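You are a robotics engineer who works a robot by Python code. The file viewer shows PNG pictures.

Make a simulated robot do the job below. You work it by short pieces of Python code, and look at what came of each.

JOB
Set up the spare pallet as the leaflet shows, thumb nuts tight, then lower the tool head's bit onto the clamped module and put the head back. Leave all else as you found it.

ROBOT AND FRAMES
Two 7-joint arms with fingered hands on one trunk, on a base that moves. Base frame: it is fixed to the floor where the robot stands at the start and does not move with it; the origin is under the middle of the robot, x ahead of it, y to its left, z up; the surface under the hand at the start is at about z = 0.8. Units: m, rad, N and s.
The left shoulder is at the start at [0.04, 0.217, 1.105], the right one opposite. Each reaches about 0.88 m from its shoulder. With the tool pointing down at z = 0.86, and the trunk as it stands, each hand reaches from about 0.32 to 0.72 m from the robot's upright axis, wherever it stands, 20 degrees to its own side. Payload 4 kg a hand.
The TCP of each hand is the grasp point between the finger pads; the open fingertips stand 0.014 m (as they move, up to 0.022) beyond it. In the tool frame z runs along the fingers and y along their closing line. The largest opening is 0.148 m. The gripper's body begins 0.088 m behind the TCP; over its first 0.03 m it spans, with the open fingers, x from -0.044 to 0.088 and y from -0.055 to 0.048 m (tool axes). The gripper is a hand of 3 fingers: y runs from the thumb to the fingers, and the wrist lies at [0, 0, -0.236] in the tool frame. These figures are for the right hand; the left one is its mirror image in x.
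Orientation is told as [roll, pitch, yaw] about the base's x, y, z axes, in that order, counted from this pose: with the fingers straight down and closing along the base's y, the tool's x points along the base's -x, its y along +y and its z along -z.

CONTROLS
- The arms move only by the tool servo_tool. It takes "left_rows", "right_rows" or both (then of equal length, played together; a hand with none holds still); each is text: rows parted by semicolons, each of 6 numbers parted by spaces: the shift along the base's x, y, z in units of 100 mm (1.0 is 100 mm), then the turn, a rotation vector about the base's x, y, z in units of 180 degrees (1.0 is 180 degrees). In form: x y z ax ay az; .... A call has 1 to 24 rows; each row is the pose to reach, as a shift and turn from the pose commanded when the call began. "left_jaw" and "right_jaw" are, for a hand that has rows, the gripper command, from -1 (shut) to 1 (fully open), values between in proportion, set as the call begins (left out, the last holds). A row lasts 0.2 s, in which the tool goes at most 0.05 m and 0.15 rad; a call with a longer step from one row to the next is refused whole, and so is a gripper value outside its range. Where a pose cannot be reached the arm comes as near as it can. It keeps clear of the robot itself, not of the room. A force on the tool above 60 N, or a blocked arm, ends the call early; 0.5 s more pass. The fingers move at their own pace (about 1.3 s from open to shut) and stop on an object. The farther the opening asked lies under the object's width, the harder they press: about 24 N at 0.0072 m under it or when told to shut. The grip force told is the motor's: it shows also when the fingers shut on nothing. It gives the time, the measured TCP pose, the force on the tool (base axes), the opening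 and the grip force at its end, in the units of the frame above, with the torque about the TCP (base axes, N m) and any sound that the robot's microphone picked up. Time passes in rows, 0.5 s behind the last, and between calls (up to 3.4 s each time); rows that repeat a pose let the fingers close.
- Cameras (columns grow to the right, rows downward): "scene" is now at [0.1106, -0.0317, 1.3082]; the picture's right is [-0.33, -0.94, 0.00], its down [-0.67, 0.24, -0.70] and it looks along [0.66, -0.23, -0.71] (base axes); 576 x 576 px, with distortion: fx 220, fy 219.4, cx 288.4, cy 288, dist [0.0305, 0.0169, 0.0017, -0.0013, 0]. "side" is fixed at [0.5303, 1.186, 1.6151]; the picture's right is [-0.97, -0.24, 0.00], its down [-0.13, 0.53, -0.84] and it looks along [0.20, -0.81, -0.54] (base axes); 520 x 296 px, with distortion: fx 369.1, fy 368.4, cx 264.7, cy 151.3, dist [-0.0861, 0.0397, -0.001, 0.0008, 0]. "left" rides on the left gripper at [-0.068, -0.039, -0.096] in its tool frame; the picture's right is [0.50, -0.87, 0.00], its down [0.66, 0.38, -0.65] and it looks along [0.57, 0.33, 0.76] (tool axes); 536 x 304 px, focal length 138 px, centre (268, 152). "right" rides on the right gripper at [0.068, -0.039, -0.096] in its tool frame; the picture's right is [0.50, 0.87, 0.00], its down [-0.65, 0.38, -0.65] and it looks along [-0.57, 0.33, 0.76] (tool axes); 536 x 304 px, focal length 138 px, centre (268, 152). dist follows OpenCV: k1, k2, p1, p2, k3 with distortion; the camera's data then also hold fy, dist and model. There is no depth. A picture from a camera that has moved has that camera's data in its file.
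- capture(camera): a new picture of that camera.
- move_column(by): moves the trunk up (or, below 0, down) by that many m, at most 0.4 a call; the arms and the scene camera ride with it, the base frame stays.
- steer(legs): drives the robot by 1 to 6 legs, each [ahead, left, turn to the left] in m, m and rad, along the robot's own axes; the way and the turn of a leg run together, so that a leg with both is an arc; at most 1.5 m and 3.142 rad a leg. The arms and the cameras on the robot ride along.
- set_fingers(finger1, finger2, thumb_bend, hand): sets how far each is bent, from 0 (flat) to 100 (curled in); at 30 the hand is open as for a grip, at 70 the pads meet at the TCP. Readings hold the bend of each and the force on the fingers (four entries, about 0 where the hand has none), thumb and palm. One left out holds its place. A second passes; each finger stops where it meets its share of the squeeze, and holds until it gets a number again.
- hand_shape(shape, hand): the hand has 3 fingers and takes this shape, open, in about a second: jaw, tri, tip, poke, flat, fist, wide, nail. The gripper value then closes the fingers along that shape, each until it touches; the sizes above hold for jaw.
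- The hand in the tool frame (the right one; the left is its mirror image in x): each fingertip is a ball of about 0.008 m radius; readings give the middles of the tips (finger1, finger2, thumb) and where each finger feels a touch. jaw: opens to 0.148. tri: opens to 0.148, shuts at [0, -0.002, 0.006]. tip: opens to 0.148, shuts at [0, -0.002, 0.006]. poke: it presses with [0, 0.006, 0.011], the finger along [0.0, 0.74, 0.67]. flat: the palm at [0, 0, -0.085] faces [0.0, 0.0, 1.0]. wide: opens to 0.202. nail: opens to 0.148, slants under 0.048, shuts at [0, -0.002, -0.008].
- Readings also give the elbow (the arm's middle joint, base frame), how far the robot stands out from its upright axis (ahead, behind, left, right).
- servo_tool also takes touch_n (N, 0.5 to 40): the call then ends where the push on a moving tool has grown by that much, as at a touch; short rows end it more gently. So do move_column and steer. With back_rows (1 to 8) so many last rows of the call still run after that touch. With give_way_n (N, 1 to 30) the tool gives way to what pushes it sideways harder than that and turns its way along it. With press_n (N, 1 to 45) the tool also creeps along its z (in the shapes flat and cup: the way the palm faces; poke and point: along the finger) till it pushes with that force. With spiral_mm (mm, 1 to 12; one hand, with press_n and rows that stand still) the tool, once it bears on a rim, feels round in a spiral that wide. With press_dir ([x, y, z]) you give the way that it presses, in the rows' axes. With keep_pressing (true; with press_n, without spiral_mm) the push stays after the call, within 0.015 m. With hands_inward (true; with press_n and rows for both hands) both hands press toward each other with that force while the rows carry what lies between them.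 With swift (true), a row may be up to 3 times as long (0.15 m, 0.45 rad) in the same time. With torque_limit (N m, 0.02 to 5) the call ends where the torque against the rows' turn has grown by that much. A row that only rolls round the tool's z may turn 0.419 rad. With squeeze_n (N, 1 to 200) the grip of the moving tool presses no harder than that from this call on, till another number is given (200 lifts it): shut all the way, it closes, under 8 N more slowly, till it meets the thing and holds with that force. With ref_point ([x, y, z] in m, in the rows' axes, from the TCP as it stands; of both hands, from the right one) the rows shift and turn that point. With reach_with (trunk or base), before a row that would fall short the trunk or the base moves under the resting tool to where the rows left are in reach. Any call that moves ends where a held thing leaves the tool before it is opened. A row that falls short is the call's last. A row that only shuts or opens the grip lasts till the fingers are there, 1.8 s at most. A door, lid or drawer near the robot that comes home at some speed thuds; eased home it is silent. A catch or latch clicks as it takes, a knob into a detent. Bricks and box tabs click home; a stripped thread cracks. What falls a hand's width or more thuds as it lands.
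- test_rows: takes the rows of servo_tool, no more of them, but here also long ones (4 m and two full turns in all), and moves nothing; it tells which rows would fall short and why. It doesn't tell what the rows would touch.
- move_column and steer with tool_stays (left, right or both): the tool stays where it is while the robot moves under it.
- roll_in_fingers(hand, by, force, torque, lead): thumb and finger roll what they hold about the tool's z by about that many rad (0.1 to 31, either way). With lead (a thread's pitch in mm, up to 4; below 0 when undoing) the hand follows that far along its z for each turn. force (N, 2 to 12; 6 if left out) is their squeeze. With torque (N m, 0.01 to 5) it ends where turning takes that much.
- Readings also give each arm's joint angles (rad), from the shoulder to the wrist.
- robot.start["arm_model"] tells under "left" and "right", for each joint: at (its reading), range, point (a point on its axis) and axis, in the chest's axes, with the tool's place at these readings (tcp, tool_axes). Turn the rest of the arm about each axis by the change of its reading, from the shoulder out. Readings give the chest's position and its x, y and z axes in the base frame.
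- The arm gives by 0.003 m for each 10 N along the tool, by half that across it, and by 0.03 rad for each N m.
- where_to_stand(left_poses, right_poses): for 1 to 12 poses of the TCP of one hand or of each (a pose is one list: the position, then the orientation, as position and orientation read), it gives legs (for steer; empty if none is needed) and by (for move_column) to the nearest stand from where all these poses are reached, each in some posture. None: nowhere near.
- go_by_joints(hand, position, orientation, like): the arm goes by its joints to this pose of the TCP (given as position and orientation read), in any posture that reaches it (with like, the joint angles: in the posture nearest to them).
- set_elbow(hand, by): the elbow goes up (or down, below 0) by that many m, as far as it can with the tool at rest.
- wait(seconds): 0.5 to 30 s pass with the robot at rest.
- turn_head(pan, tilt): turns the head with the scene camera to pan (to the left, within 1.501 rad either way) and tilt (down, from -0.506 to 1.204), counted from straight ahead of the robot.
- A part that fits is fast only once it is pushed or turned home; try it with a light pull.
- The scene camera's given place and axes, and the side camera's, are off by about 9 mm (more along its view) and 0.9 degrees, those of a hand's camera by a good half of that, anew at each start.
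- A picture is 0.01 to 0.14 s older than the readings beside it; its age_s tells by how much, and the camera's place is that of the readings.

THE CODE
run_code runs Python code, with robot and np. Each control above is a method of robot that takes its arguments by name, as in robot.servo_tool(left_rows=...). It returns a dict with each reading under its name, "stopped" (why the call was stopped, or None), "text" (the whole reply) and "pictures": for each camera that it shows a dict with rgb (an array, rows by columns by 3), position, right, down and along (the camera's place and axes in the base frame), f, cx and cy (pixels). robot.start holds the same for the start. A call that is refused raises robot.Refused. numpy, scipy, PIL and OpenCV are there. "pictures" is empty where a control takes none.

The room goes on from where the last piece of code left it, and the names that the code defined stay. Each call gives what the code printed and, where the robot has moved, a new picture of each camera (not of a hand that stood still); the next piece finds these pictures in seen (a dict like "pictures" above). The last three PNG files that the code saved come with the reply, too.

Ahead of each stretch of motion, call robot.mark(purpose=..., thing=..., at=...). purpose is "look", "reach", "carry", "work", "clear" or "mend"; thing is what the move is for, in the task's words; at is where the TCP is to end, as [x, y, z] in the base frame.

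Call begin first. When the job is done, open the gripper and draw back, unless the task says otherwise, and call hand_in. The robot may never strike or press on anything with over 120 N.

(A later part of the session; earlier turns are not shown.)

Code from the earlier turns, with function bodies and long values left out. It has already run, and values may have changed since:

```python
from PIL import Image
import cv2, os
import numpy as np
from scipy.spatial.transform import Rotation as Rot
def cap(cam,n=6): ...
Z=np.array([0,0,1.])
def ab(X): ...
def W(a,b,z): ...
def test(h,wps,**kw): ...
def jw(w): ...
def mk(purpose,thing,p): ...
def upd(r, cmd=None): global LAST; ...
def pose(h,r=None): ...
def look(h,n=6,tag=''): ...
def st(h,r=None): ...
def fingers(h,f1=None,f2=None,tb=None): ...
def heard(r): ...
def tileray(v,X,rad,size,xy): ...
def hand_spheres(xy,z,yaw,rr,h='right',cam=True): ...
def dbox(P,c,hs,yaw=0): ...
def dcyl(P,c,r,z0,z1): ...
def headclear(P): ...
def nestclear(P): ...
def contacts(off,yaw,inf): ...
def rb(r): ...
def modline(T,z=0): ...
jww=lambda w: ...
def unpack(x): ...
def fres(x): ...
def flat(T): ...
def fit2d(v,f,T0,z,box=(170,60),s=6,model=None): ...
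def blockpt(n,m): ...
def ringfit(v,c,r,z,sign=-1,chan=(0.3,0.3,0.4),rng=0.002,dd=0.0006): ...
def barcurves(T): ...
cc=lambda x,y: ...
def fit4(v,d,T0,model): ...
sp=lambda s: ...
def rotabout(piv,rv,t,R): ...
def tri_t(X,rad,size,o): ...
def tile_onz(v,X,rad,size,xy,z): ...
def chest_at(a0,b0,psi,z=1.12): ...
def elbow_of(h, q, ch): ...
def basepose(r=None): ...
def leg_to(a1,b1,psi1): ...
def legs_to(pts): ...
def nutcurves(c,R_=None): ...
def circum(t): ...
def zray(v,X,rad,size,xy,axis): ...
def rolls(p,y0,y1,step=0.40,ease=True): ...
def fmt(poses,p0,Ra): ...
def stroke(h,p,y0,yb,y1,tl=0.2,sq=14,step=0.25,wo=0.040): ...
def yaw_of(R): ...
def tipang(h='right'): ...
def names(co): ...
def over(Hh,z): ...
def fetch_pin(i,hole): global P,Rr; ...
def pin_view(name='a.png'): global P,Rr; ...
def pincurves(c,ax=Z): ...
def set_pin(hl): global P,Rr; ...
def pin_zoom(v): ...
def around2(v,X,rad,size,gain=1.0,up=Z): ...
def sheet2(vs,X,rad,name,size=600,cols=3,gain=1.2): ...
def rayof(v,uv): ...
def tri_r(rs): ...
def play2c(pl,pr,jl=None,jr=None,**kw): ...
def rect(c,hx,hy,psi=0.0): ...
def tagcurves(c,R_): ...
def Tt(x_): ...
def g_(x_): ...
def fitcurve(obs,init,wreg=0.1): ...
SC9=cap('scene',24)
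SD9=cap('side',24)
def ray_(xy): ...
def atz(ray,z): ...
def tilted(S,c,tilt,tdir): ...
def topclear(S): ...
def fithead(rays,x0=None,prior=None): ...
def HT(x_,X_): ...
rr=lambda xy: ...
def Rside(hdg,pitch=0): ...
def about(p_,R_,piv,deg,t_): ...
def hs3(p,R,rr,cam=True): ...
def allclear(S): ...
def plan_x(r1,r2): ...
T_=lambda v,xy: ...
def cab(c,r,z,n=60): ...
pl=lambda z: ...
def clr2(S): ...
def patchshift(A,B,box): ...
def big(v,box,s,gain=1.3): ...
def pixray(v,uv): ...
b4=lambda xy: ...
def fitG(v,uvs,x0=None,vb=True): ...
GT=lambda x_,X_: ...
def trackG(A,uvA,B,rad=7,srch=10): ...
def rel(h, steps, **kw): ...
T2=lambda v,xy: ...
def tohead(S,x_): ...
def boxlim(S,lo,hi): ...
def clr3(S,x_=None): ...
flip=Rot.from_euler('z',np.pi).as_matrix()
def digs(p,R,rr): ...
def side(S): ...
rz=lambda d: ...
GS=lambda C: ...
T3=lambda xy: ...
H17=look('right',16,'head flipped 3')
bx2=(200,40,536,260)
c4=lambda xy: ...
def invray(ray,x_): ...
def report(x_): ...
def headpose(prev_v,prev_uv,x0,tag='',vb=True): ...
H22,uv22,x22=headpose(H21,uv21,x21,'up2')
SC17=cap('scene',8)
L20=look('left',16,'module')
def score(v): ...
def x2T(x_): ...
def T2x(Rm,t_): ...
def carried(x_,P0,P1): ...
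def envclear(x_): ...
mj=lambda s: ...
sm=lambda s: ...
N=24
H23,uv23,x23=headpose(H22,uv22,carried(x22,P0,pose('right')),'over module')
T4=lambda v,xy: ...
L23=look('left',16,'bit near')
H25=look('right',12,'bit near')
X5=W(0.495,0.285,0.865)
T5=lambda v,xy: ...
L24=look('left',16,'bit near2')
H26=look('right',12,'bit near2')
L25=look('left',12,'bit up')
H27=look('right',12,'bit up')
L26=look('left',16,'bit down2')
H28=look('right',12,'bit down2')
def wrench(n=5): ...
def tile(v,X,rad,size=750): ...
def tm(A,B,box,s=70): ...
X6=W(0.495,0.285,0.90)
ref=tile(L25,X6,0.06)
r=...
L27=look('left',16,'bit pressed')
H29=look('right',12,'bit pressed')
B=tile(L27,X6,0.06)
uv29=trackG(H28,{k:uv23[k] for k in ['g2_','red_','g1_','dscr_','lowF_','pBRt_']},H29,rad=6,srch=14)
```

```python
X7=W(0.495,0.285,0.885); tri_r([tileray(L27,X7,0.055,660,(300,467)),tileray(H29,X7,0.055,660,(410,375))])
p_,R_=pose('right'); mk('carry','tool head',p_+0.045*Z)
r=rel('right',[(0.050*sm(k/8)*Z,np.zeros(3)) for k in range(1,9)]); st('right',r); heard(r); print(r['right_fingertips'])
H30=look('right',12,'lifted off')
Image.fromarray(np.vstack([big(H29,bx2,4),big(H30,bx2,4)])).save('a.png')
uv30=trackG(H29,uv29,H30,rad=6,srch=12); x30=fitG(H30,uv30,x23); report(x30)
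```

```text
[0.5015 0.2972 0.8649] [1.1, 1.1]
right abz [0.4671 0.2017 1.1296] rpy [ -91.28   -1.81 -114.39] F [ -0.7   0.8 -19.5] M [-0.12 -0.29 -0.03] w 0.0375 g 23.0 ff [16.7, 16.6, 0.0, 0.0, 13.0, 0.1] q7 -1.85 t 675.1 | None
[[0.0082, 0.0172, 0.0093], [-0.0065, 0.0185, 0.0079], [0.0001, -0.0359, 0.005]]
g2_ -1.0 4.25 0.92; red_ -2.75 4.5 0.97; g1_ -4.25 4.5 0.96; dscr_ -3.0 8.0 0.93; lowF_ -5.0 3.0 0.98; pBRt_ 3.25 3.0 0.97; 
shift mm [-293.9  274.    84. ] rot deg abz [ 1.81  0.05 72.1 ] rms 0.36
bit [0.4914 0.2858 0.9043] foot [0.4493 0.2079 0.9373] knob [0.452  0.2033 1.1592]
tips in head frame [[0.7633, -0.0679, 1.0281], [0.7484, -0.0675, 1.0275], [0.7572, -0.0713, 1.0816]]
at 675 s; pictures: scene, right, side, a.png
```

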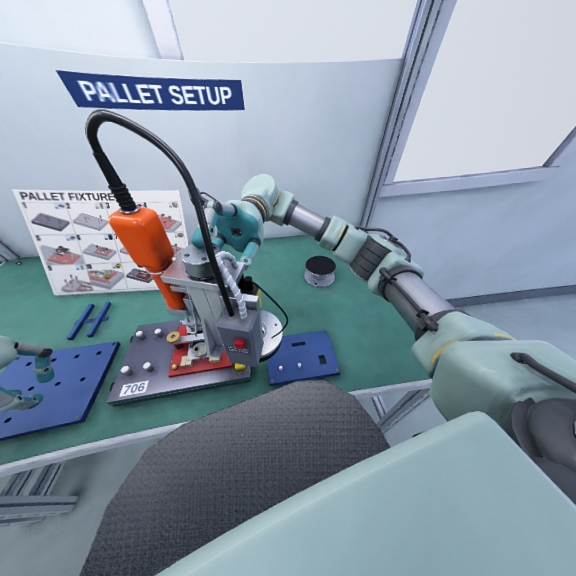

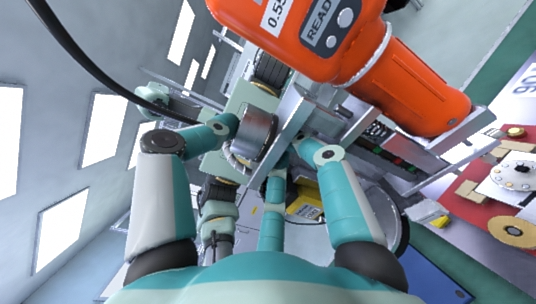

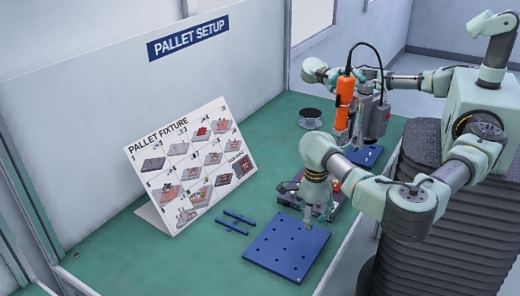

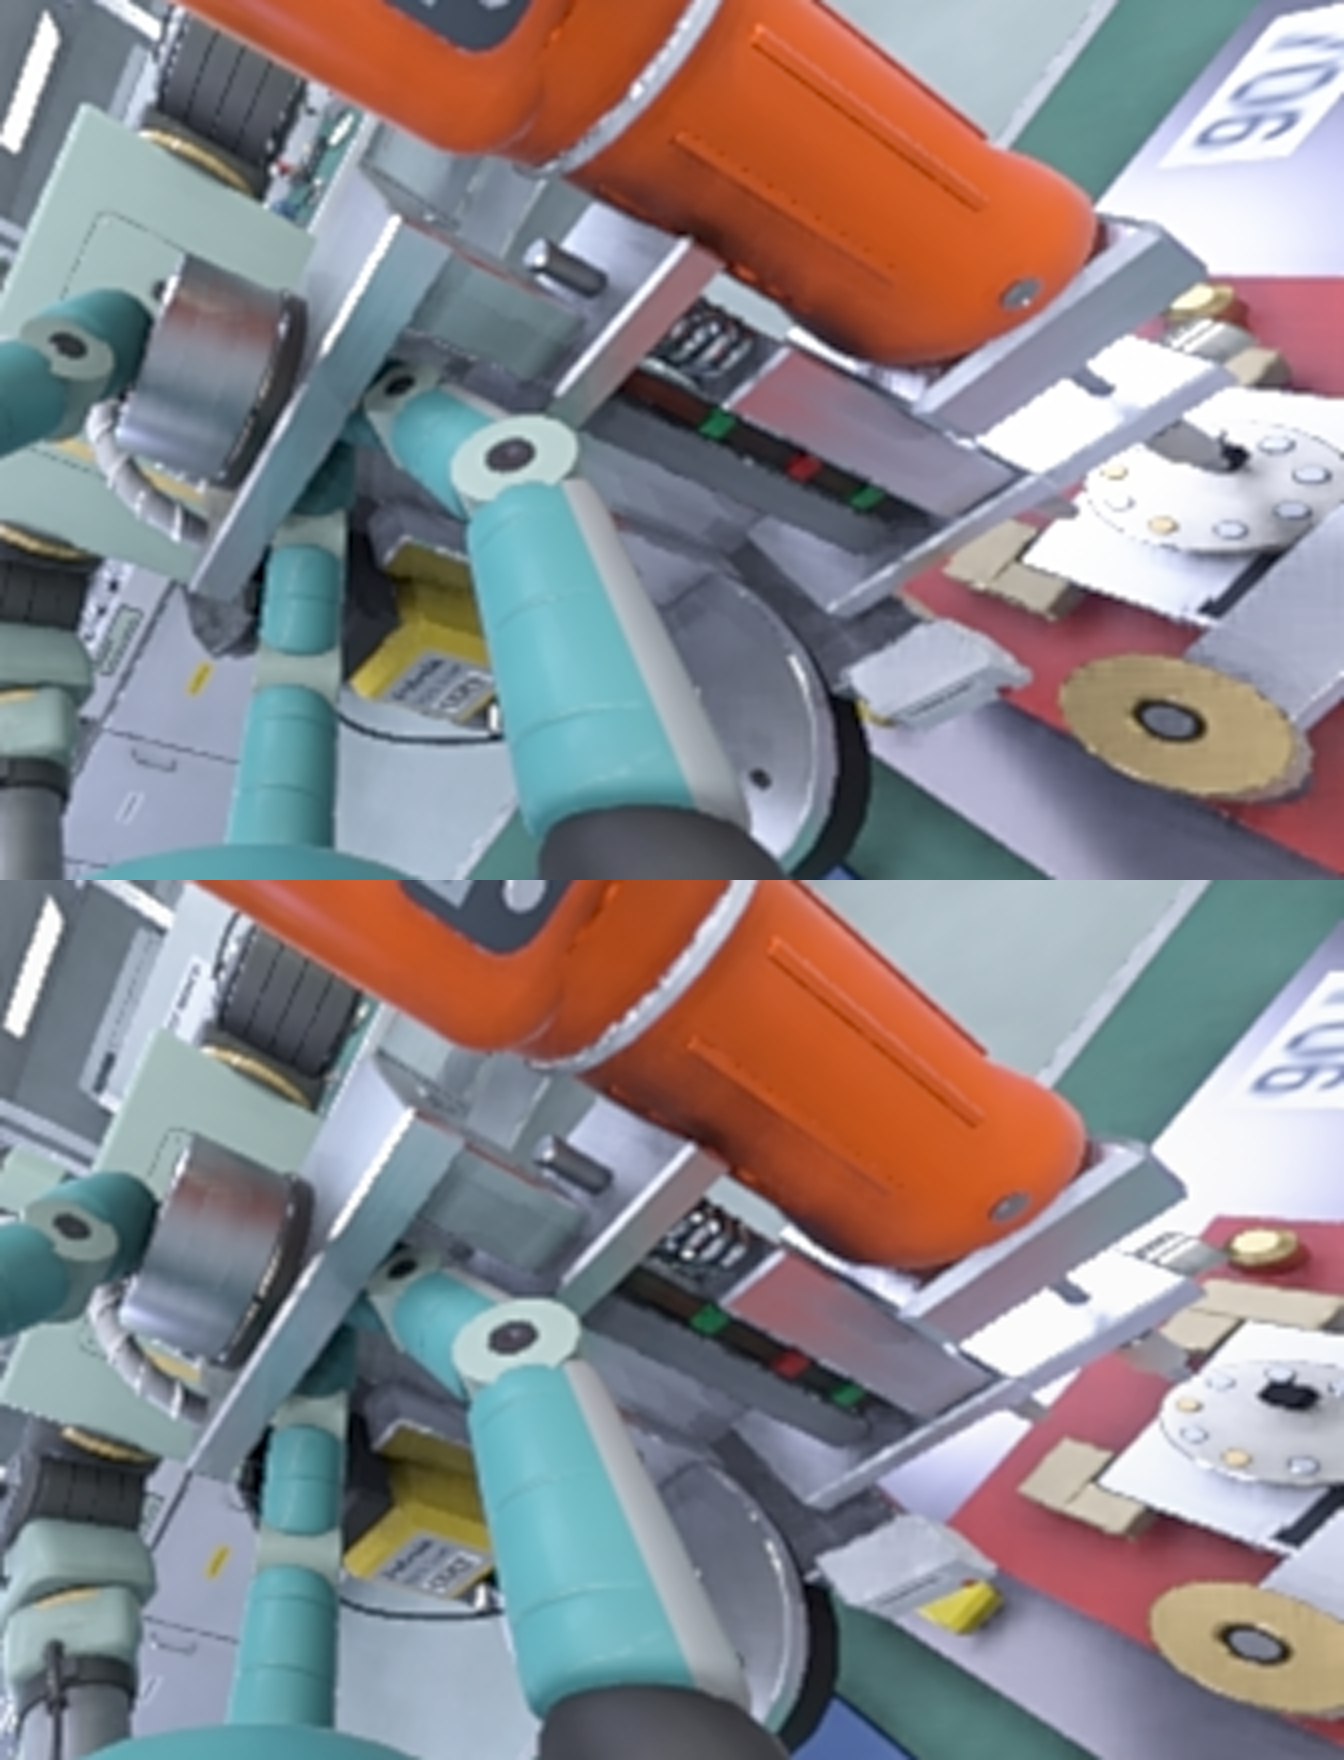

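```python
xt=np.r_[W(-0.001,-0.0025,0),np.radians(0.6)*Z]
def handfor(x_now,P_now,x_t):
    Rn,tn=x2T(x_now); Rt,tt_=x2T(x_t); D=Rt@Rn.T; return tt_+D@(P_now[0]-tn),D@P_now[1]
P1=tuple(v_.copy() for v_ in pose('right')); pe,Re=handfor(x30,P1,xt); pe=pe+0.012*Z
Dr=Rot.from_matrix(Re@P1[1].T).as_rotvec(); print(ab(pe),np.degrees(ab(Dr)))
steps=[]; ztop2=P1[0][2]+0.004; worst=[]
for k in range(1,N+1):
    s=k/N; h_=sm(s/0.88); p=P1[0]+(pe-P1[0])*h_; p[2]=P1[0][2]+(ztop2-P1[0][2])*sm(s/0.2)+(pe[2]-ztop2)*sm((s-0.58)/0.42)
    R=Rot.from_rotvec(Dr*h_).as_matrix()@P1[1]; steps.append((p-P1[0],Dr*h_)); c=envclear(carried(x30,P1,(p,R))); kk=min(c,key=c.get); worst.append((kk,c[kk]))
print(worst)
rows='; '.join(' '.join('%.5f'%v_ for v_ in np.r_[d*10,rv/np.pi]) for d,rv in steps); tr_=robot.test_rows(right_rows=rows)['text']; print(tr_)
if 'every row is in reach' in tr_ and min(w_[1] for w_ in worst)>=9:
    mk('carry','tool head',pe-0.012*Z)
    r=rel('right',steps); st('right',r); heard(r); print(r['right_fingertips'])
    H31=look('right',12,'over stand'); uv31=trackG(H22,uv22,H31,rad=6,srch=10); x31=fitG(H31,uv31,xt); report(x31)
    SC20=cap('scene',12); SC20['hand']='scene'; SD20=cap('side',12); SD20['hand']='side'
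    sheet2([('SC9',SC9),('SD9',SD9),('SC',SC20),('SD',SD20)],W(0.752,-0.06,0.88),0.13,'b.png',size=660,cols=2)
```

```text
[ 0.7539 -0.0787  1.0577] [ -1.80481705  -0.05729578 -71.49367368]
[('trunk', 26), ('trunk', 29), ('nut1', 33), ('nut1', 27), ('nut1', 26), ('nut1', 37), ('pallet', 55), ('pallet', 55), ('pallet', 65), ('pallet', 91), ('pallet', 114), ('stand', 102), ('stand', 79), ('stand', 63), ('stand', 54), ('stand', 47), ('stand', 40), ('stand', 34), ('stand', 33), ('stand', 29), ('stand', 20), ('stand', 14), ('stand', 12), ('stand', 12)]
every row is in reach
right fingertips at the last pose, as now bent (base frame): [[0.712, -0.283, 1.04], [0.698, -0.278, 1.04], [0.705, -0.284, 1.092]]
right abz [ 0.7536 -0.0779  1.0564] rpy [-89.62  -2.87 174.4 ] F [ -0.6   0.7 -18.1] M [-0.33  0.01 -0.02] w 0.0375 g 23.3 ff [16.8, 16.8, 0.1, 0.1, 13.3, 0.1] q7 -1.923 t 681.3 | None
[[0.0082, 0.0172, 0.0093], [-0.0065, 0.0185, 0.0079], [0.0001, -0.0359, 0.005]]
g2_ 2.5 -3.5 0.96; red_ 4.0 -3.25 0.98; g1_ 4.75 -3.5 0.96; dscr_ 4.75 -6.5 0.96; bit_ 9.0 -4.75 0.86; pBRt_ -0.5 -2.5 0.96; pFRt_ 3.0 -3.25 0.93; mnt_ 7.25 -7.5 0.99; lowF_ 5.5 -2.5 0.98; 
shift mm [-0.5  2.2 10.2] rot deg abz [-2.03 -0.7  -0.21] rms 0.76
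bit [ 0.8407 -0.0846  0.8307] foot [ 0.7538 -0.0662  0.863 ] knob [ 0.7513 -0.057   1.0848]
tips in head frame [[0.7622, -0.0715, 1.0283], [0.7474, -0.0714, 1.028], [0.7571, -0.0768, 1.0817]]
at 681 s; pictures: scene, right, side, b.png
```

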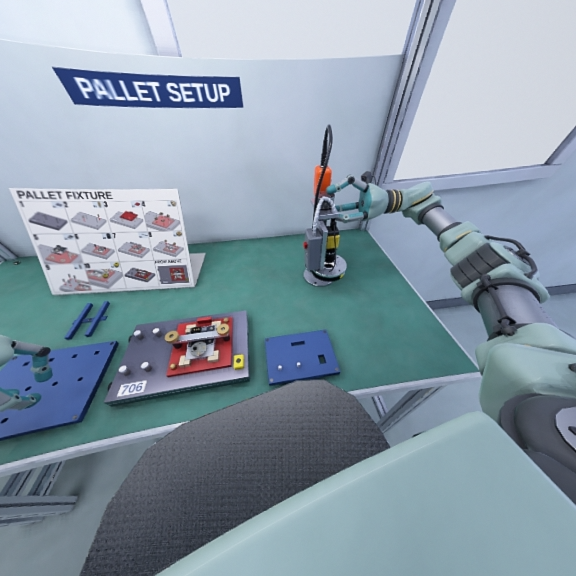

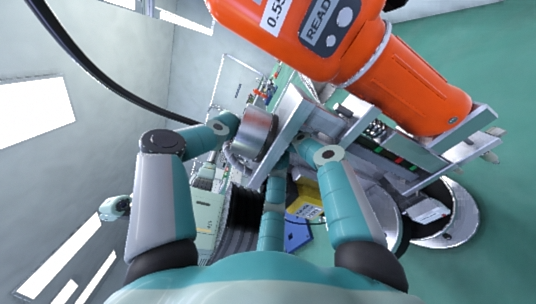

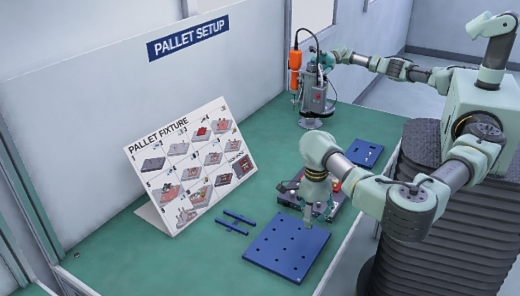

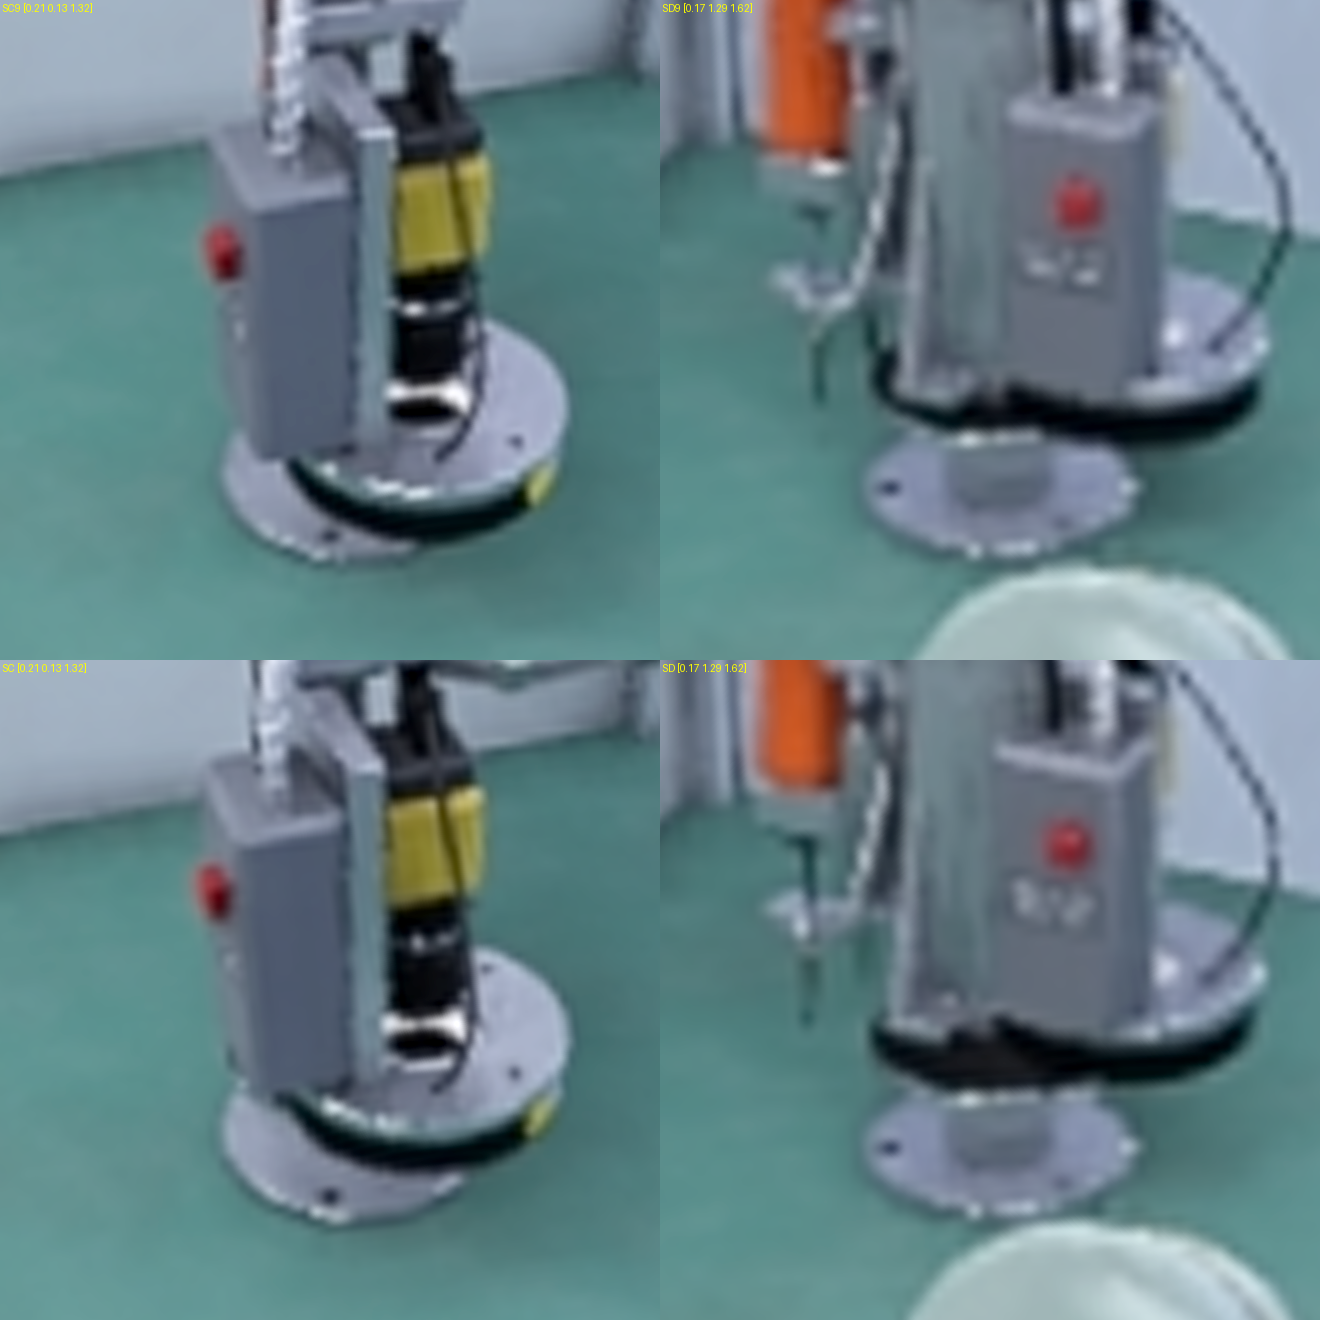

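```python
P2=tuple(v_.copy() for v_ in pose('right')); pe,Re=handfor(x31,P2,xt); Dr=Rot.from_matrix(Re@P2[1].T).as_rotvec(); dp=pe-P2[0]; print(ab(dp),np.degrees(ab(Dr)))
dxy=dp-(dp@Z)*Z; dz=-(dp@Z)
mk('carry','tool head',pe)
seq=[(0.2,0.001),(0.55,0.003),(0.85,0.005),(1,0.007),(1,dz-0.001),(1,dz+0.001),(1,dz+0.003),(1,dz+0.0045),(1,dz+0.006),(1,dz+0.006),(1,dz+0.006)]
r=rel('right',[(dxy*s_-z_*Z,Dr*s_) for s_,z_ in seq]); st('right',r); heard(r); print(ab(r['right_mean force']),r['right_fingertips'],r['right_bend'])
H32,uv32,x32=headpose(H31,uv31,xt,'set down')
```

```text
[-0.0003 -0.0051 -0.0106] [2.02254102 0.71046767 0.80787049]
right abz [ 0.7535 -0.0819  1.0437] rpy [-92.13  -3.7  175.26] F [ 2.8 -0.9 -7.8] M [-0.2   0.04  0.  ] w 0.0375 g 22.0 ff [13.6, 13.6, 0.0, 0.0, 17.2, 0.0] q7 -2.007 t 683.5 | None
[ 2.1977 -0.4128 -9.22  ] [[0.0085, 0.015, 0.0077], [-0.0059, 0.0159, 0.0079], [-0.0003, -0.0372, 0.0053]] [65.0, 66.0, 53.0]
g2_ -0.75 -0.25 0.99; red_ 0.25 0.0 0.98; g1_ 0.5 0.5 0.99; dscr_ 0.75 -1.0 0.98; bit_ 2.75 1.0 0.93; pBRt_ -2.25 -2.0 0.99; pFRt_ -1.25 -1.25 0.87; mnt_ 2.0 -0.75 0.98; lowF_ 0.5 1.25 0.99; 
shift mm [-0.4 -1.1 -0.3] rot deg abz [-0.25  0.    0.56] rms 0.74
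bit [ 0.8382 -0.0802  0.8187] foot [ 0.7515 -0.064   0.8527] knob [ 0.7517 -0.0616  1.0746]
tips in head frame [[0.7621, -0.0732, 1.0288], [0.7477, -0.0717, 1.0289], [0.7562, -0.0773, 1.0814]]
at 684 s; pictures: scene, right, side
```

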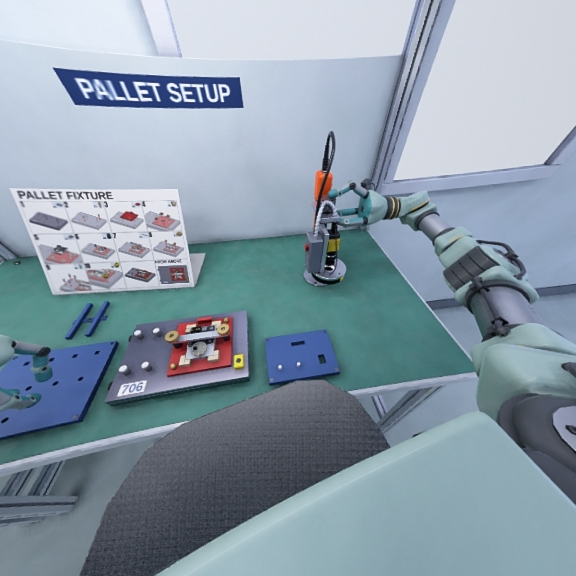

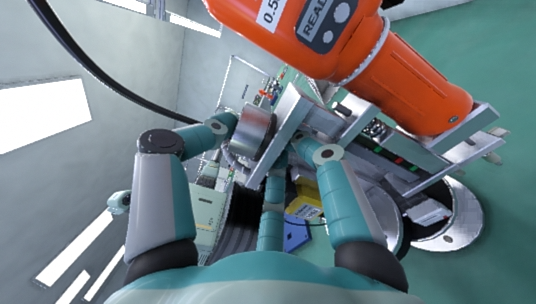

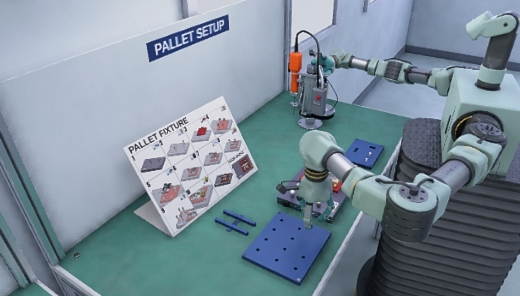

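```python
p_,R_=pose('right'); mk('clear','tool head',p_-0.015*Z)
r=rel('right',[(W(0.0004*k/4,0,-0.0072*k/4),np.zeros(3)) for k in range(1,5)]); st('right',r); heard(r); print(r['right_fingertips'],r['right_bend'])
r=fingers('right',None,None,rb(0.062)); st('right',r); heard(r)
H33,uv33,x33=headpose(H32,uv32,xt,'thumb open')
```

```text
right abz [ 0.7536 -0.0817  1.0373] rpy [-92.48  -3.74 175.42] F [ 1.3 -0.5 -6.1] M [ 0.05 -0.   -0.01] w 0.0384 g 11.2 ff [7.7, 7.7, 0.1, 0.0, 7.3, 0.1] q7 -2.026 t 684.9 | None
[[0.0076, 0.0093, 0.0081], [-0.0057, 0.0099, 0.0083], [0.0008, -0.0445, 0.0076]] [67.0, 68.0, 54.0]
[[0.0091, 0.0056, 0.007], [-0.0065, 0.0064, 0.0065], [0.0002, -0.0711, 0.0057]] [68.0, 69.0, 39.0] [6.7, 6.5, 0.0, 0.0, 0.1, 0.1] [[0.0077, 0.0012, 0.0064], [-0.0051, 0.0017, 0.007], None]
right abz [ 0.7536 -0.0809  1.0345] rpy [-92.17  -3.77 175.29] F [ -0.2   1.4 -11.6] M [-0.08  0.03 -0.02] w 0.0629 g 6.0 ff [6.7, 6.5, 0.0, 0.0, 0.1, 0.1] q7 -2.025 t 685.9 | None
g2_ -5.5 -3.25 0.98; red_ -4.75 -2.5 0.99; g1_ -3.5 -2.25 0.96; dscr_ -3.75 -5.25 0.96; bit_ -0.5 -2.5 0.95; pBRt_ -10.5 -7.0 0.97; pFRt_ -3.75 -0.25 0.93; mnt_ -1.0 -5.25 0.98; lowF_ -3.75 -1.25 0.99; 
shift mm [-0.1 -1.  -2. ] rot deg abz [-0.25 -0.19  0.38] rms 0.84
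bit [ 0.8392 -0.0802  0.8173] foot [ 0.7524 -0.0638  0.8509] knob [ 0.7519 -0.0614  1.0729]
tips in head frame [[0.763, -0.0735, 1.0306], [0.7473, -0.0726, 1.0309], [0.759, -0.0777, 1.1076]]
at 686 s; pictures: scene, right, side
```

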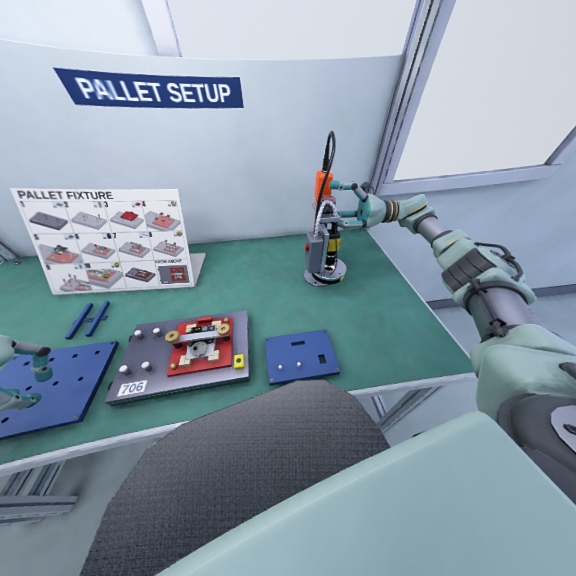

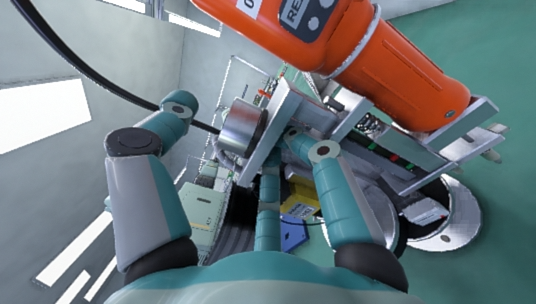

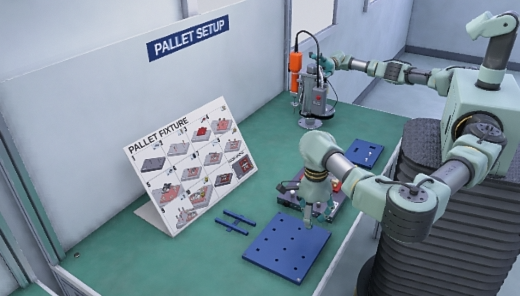

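```python
xf=np.r_[W(-0.0003,-0.001,0),np.radians(0.5)*Z]
p_,R_=pose('right'); Rx=Rside(85.5,1.0)@flip; px=W(0.7548,-0.0812,1.0278)
print(clr3(hs3(px,Rx,[0.068,0.0085,0.0085]),xf))
Dr=Rot.from_matrix(Rx@R_.T).as_rotvec(); dp=px-p_-0.0028*Z
mk('clear','tool head',px)
r=rel('right',[(dp*s_,Dr*s_) for s_ in [0.2,0.5,0.8,1.0]]); st('right',r); heard(r); print(r.get('right_touch'),r['right_fingertips'])
H34,uv34,x34=headpose(H33,uv33,xt,'free')
p_,R_=pose('right'); print(clr3(hs3(p_,R_,[0.068,0.0085,0.0085]),xf))
```

```text
{'hose': 28, 'cable': 43, 'driver': 27, 'knob': 12, 'plate': 3, 'col': 10, 'post': 7, 'brk': 11, 'cam': 4, 'conn': 12, 'ring': 112}
right abz [ 0.7551 -0.0822  1.0282] rpy [-89.23  -0.01 175.35] F [-1.   2.2 -5.7] M [-0.02 -0.01 -0.03] w 0.0562 g 3.6 ff [4.6, 2.5, 0.1, 0.0, 0.0, 0.1] q7 -2.098 t 687.3 | None
[[0.0067, -0.005, 0.0061], [-0.004, -0.004, 0.0056], None] [[0.0082, 0.0003, 0.0061], [-0.0066, 0.0006, 0.0061], [0.0002, -0.0711, 0.0057]]
g2_ -10.75 1.25 0.96; red_ -12.0 1.5 0.9; g1_ -12.0 3.25 0.64; dscr_ -9.5 12.0 0.36; bit_ 0.0 9.5 0.09; pBRt_ -4.0 -1.5 0.98; pFRt_ -9.0 -2.0 0.99; mnt_ 11.5 9.25 0.6; lowF_ -12.0 -4.75 0.71; 
shift mm [-1.9  1.4 -5.2] rot deg abz [-4.6  -0.38  4.78] rms 0.27
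bit [ 0.8393 -0.0877  0.8154] foot [ 0.7513 -0.0754  0.8477] knob [ 0.7492 -0.0563  1.0689]
tips in head frame [[0.7649, -0.0789, 1.0323], [0.7503, -0.0764, 1.0322], [0.7574, -0.0828, 1.1036]]
{'hose': 29, 'cable': 44, 'driver': 27, 'knob': 13, 'plate': 2, 'col': 11, 'post': 7, 'brk': 12, 'cam': 5, 'conn': 13, 'ring': 112}
at 687 s; pictures: scene, right, side
```

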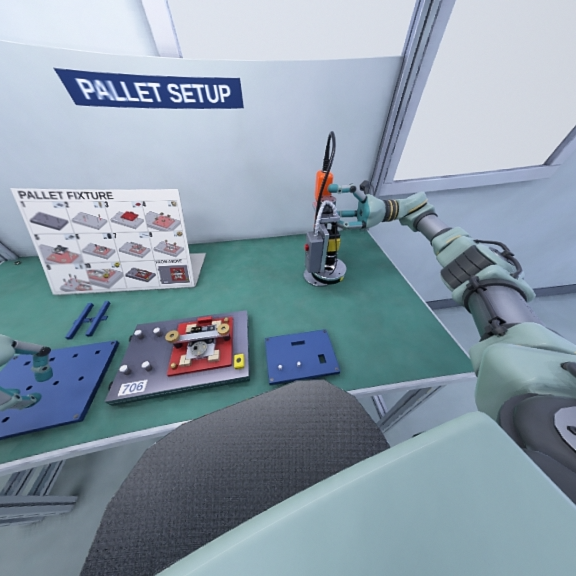

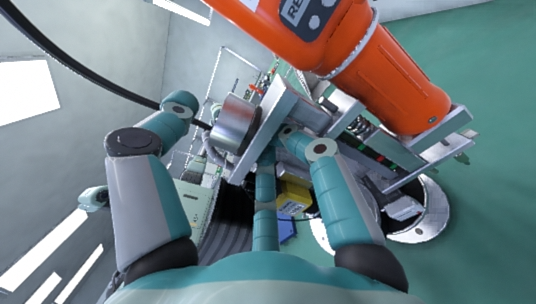

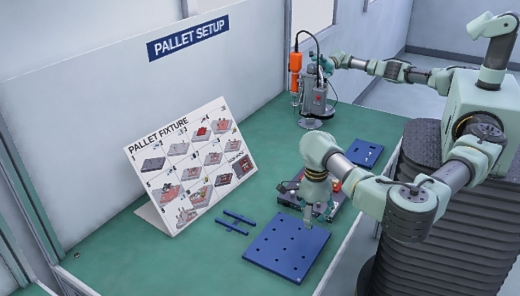

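```python
S0=cap('scene',8); mk('clear','tool head',pose('right')[0]-0.003*Z)
r=rel('right',[(W(0.0004,0,-0.0025),np.zeros(3)),(W(0.0008,0,-0.0045),np.zeros(3))]); st('right',r); heard(r); print(r.get('right_touch'),r['right_fingertips'],r['right_bend'])
S1=cap('scene',8); print(patchshift(S0,S1,(318,128,340,160)),patchshift(S0,S1,(302,228,322,262)))
H35=look('right',12,'free2'); Image.fromarray(np.vstack([big(H17,bx2,4),big(H35,bx2,4)])).save('a.png')
```

```text
right abz [ 0.7551 -0.0821  1.0246] rpy [-89.2   -0.11 175.22] F [-0.5 -0.3 -2.8] M [-0.05  0.02  0.03] w 0.0523 g 1.9 ff [3.8, 0.0, 0.0, 0.0, 0.0, 0.1] q7 -2.108 t 688.6 | stopped in row 2 (right hand): the held thing left the tool; the commanded pose is now the measured one
  >> stopped in row 2 (right hand): the held thing left the tool; the commanded pose is now the measured one
[[0.0064, -0.0071, 0.0053], None, None] [[0.0095, -0.003, 0.0047], [-0.0049, -0.0015, 0.0046], [-0.0001, -0.0705, 0.0057]] [71.0, 72.0, 40.0]
(np.float64(0.0), np.float64(-0.25), 0.99) (np.float64(-0.25), np.float64(0.0), 0.99)
at 689 s; pictures: scene, right, side, a.png
```

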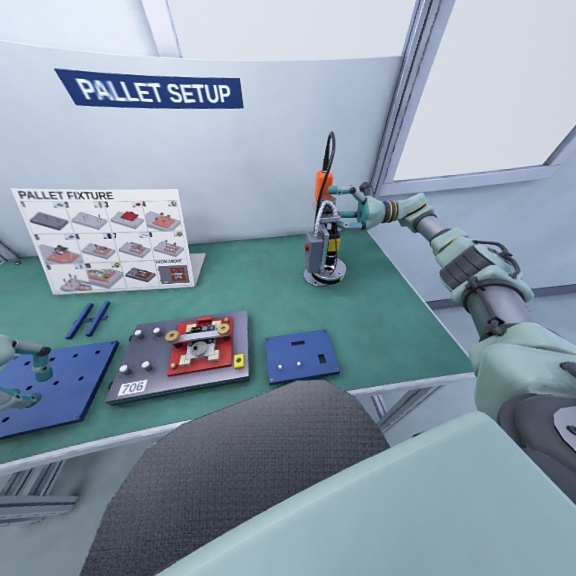

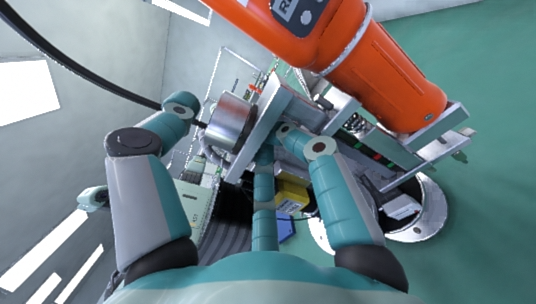

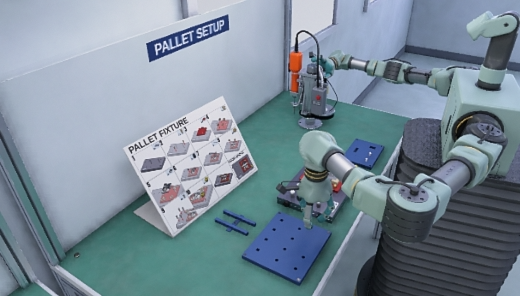

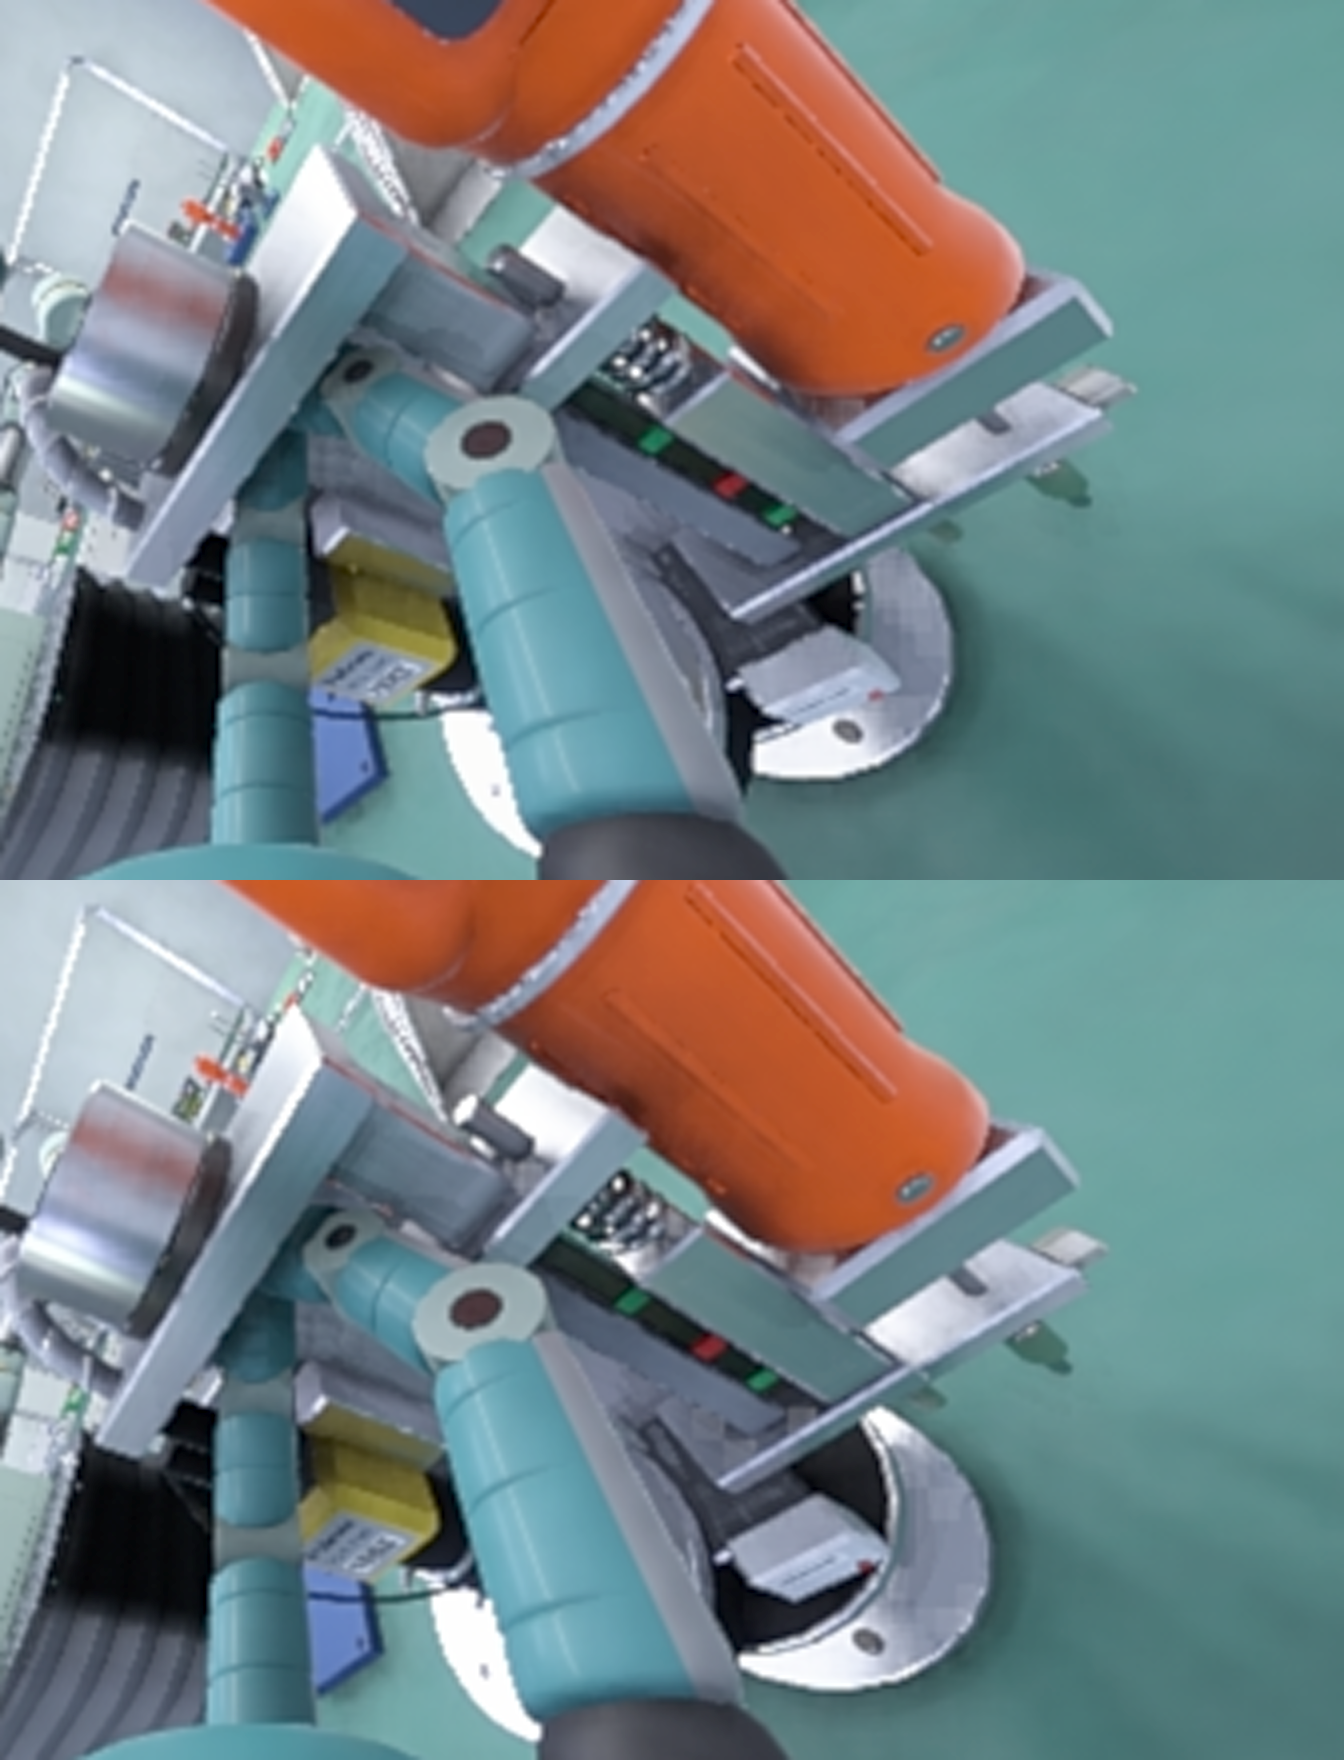

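```python
p_,R_=pose('right'); dirn=Rside(80)[:,2]
pout=p_-0.055*dirn-0.002*Z; Rout=Rside(77,1.0)@flip
wps=[(p_-0.002*Z-0.001*dirn,R_),(p_-0.0025*Z-0.022*dirn,R_),(pout,Rout)]
tr_=test('right',wps,vmax=0.012,wmax=0.05)['text']
mk('clear','tool head',pout)
r=rel('right',[(-0.0022*Z,np.zeros(3)),(-0.0028*Z-0.003*dirn,np.zeros(3)),(-0.0028*Z-0.010*dirn,np.zeros(3)),(-0.0028*Z-0.020*dirn,np.radians(-1)*Z),(-0.0028*Z-0.033*dirn,np.radians(-3.5)*Z),(-0.0028*Z-0.047*dirn,np.radians(-6.5)*Z),(-0.0028*Z-0.055*dirn,np.radians(-8)*Z)]); st('right',r); heard(r); print(r.get('right_touch'),r['right_fingertips'],r['right_bend'])
S1=cap('scene',8); print(patchshift(S0,S1,(318,128,340,160)),patchshift(S0,S1,(302,228,322,262)))
```

```text
6 every row is in reach
right fingertips at the last pose, as now bent (base frame): [[0.688, -0.343, 1.025], [0.676, -0.336, 1.023], [0.681, -0.337, 1.091]]
right abz [ 0.7474 -0.1367  1.0202] rpy [-89.32  -0.17 167.35] F [ 0.4 -0.5 -0.8] M [-0.01  0.01  0.  ] w 0.0442 g 0.0 ff [0.1, 0.0, 0.1, 0.1, 0.0, 0.0] q7 -2.033 t 691.2 | None
None [[0.0088, -0.0064, 0.0044], [-0.005, -0.0023, 0.0037], [0.0009, -0.0634, 0.006]] [72.0, 72.0, 42.0]
(np.float64(-0.25), np.float64(0.0), 0.99) (np.float64(-0.25), np.float64(0.0), 0.98)
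at 691 s; pictures: scene, right, side
```

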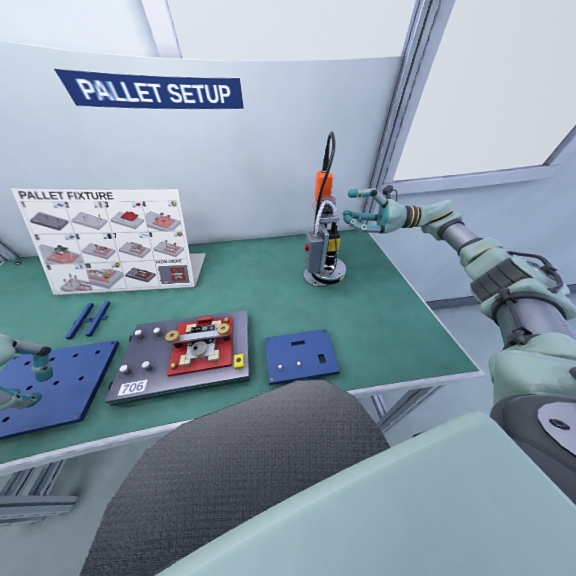

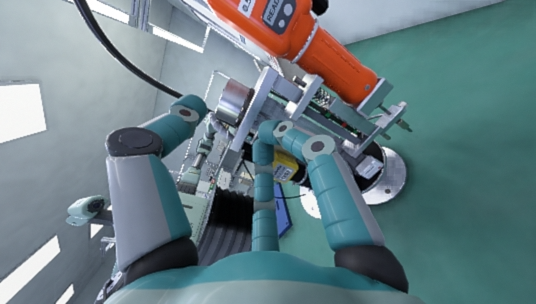

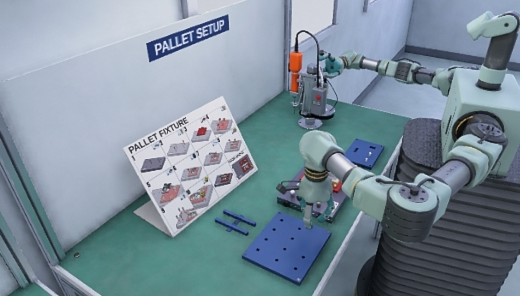

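```python
p_,R_=pose('right'); pr_=W(0.695,-0.225,1.035); Rr_=Rside(68,1.0)@flip
n=7; pl0,Rl0=pose('left'); Dr=Rot.from_matrix(Rr_@R_.T).as_rotvec(); ss=[0.14,0.32,0.52,0.70,0.85,0.95,1.0]
for k,s_ in enumerate(ss):
    sl_=([0,0]+ss)[k]; rr_=min(0.082,0.008+0.074*(k+1)*0.2/1.2)
    print(min(clr3(hs3(p_+(pr_-p_)*sl_,Rot.from_rotvec(Dr*sl_).as_matrix()@R_,[0.082,rr_,rr_]),xf).values()),end=' ')
f_=lambda st_:'; '.join(' '.join('%.5f'%v_ for v_ in np.r_[d*10,rv/np.pi]) for d,rv in st_)
rr=f_([((pr_-p_)*s_,Dr*s_) for s_ in ss]); lr=f_([(0.05*s_*Z,np.zeros(3)) for s_ in ss])
tr_=robot.test_rows(left_rows=lr,right_rows=rr)['text']; print(tr_)
mk('clear','tool head',pr_)
r=upd(robot.servo_tool(left_rows=lr,right_rows=rr,left_jaw=1.0,right_jaw=1.0),None); st('right',r); st('left'); heard(r)
SCf=cap('scene',16); SCf['hand']='scene'; SDf=cap('side',16); SDf['hand']='side'; Lf=look('left',16,'final')
sheet2([('found',SC9),('found',SD9),('now',SCf),('now',SDf)],W(0.752,-0.06,1.0),0.23,'a.png',size=660,cols=2)
sheet2([('before',SC17),('now',SCf),('L before',L20),('L now',Lf)],W(0.52,0.32,0.845),0.17,'b.png',size=800,cols=2)
```

```text
26 21 30 42 58 75 89 every row is in reach
left fingertips at the last pose, as now bent (base frame): [[0.599, 0.446, 0.936], [0.574, 0.417, 0.936], [0.612, 0.41, 0.936]]
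right fingertips at the last pose, as now bent (base frame): [[0.612, -0.415, 1.042], [0.601, -0.407, 1.037], [0.606, -0.407, 1.099]]
right abz [ 0.6942 -0.2259  1.036 ] rpy [-89.3    0.41 157.97] F [ 0.1  0.7 -0.3] M [ 0.02  0.04 -0.01] w 0.1471 g 0.2 ff [0.0, 0.1, 0.0, 0.0, 0.0, 0.0] q7 -2.011 t 693.1 | None
left abz [0.4498 0.5752 0.9412] rpy [ 0.2  -0.01 66.78] F [ 1.1 -0.8 -0.9] M [ 0.01 -0.01  0.  ] w 0.1466 g 0.0 ff [0.0, 0.1, 0.0, 0.0, 0.0, 0.0] q7 -0.48 t 693.1 | None
at 693 s; pictures: scene, right, left, side, a.png, b.png
```

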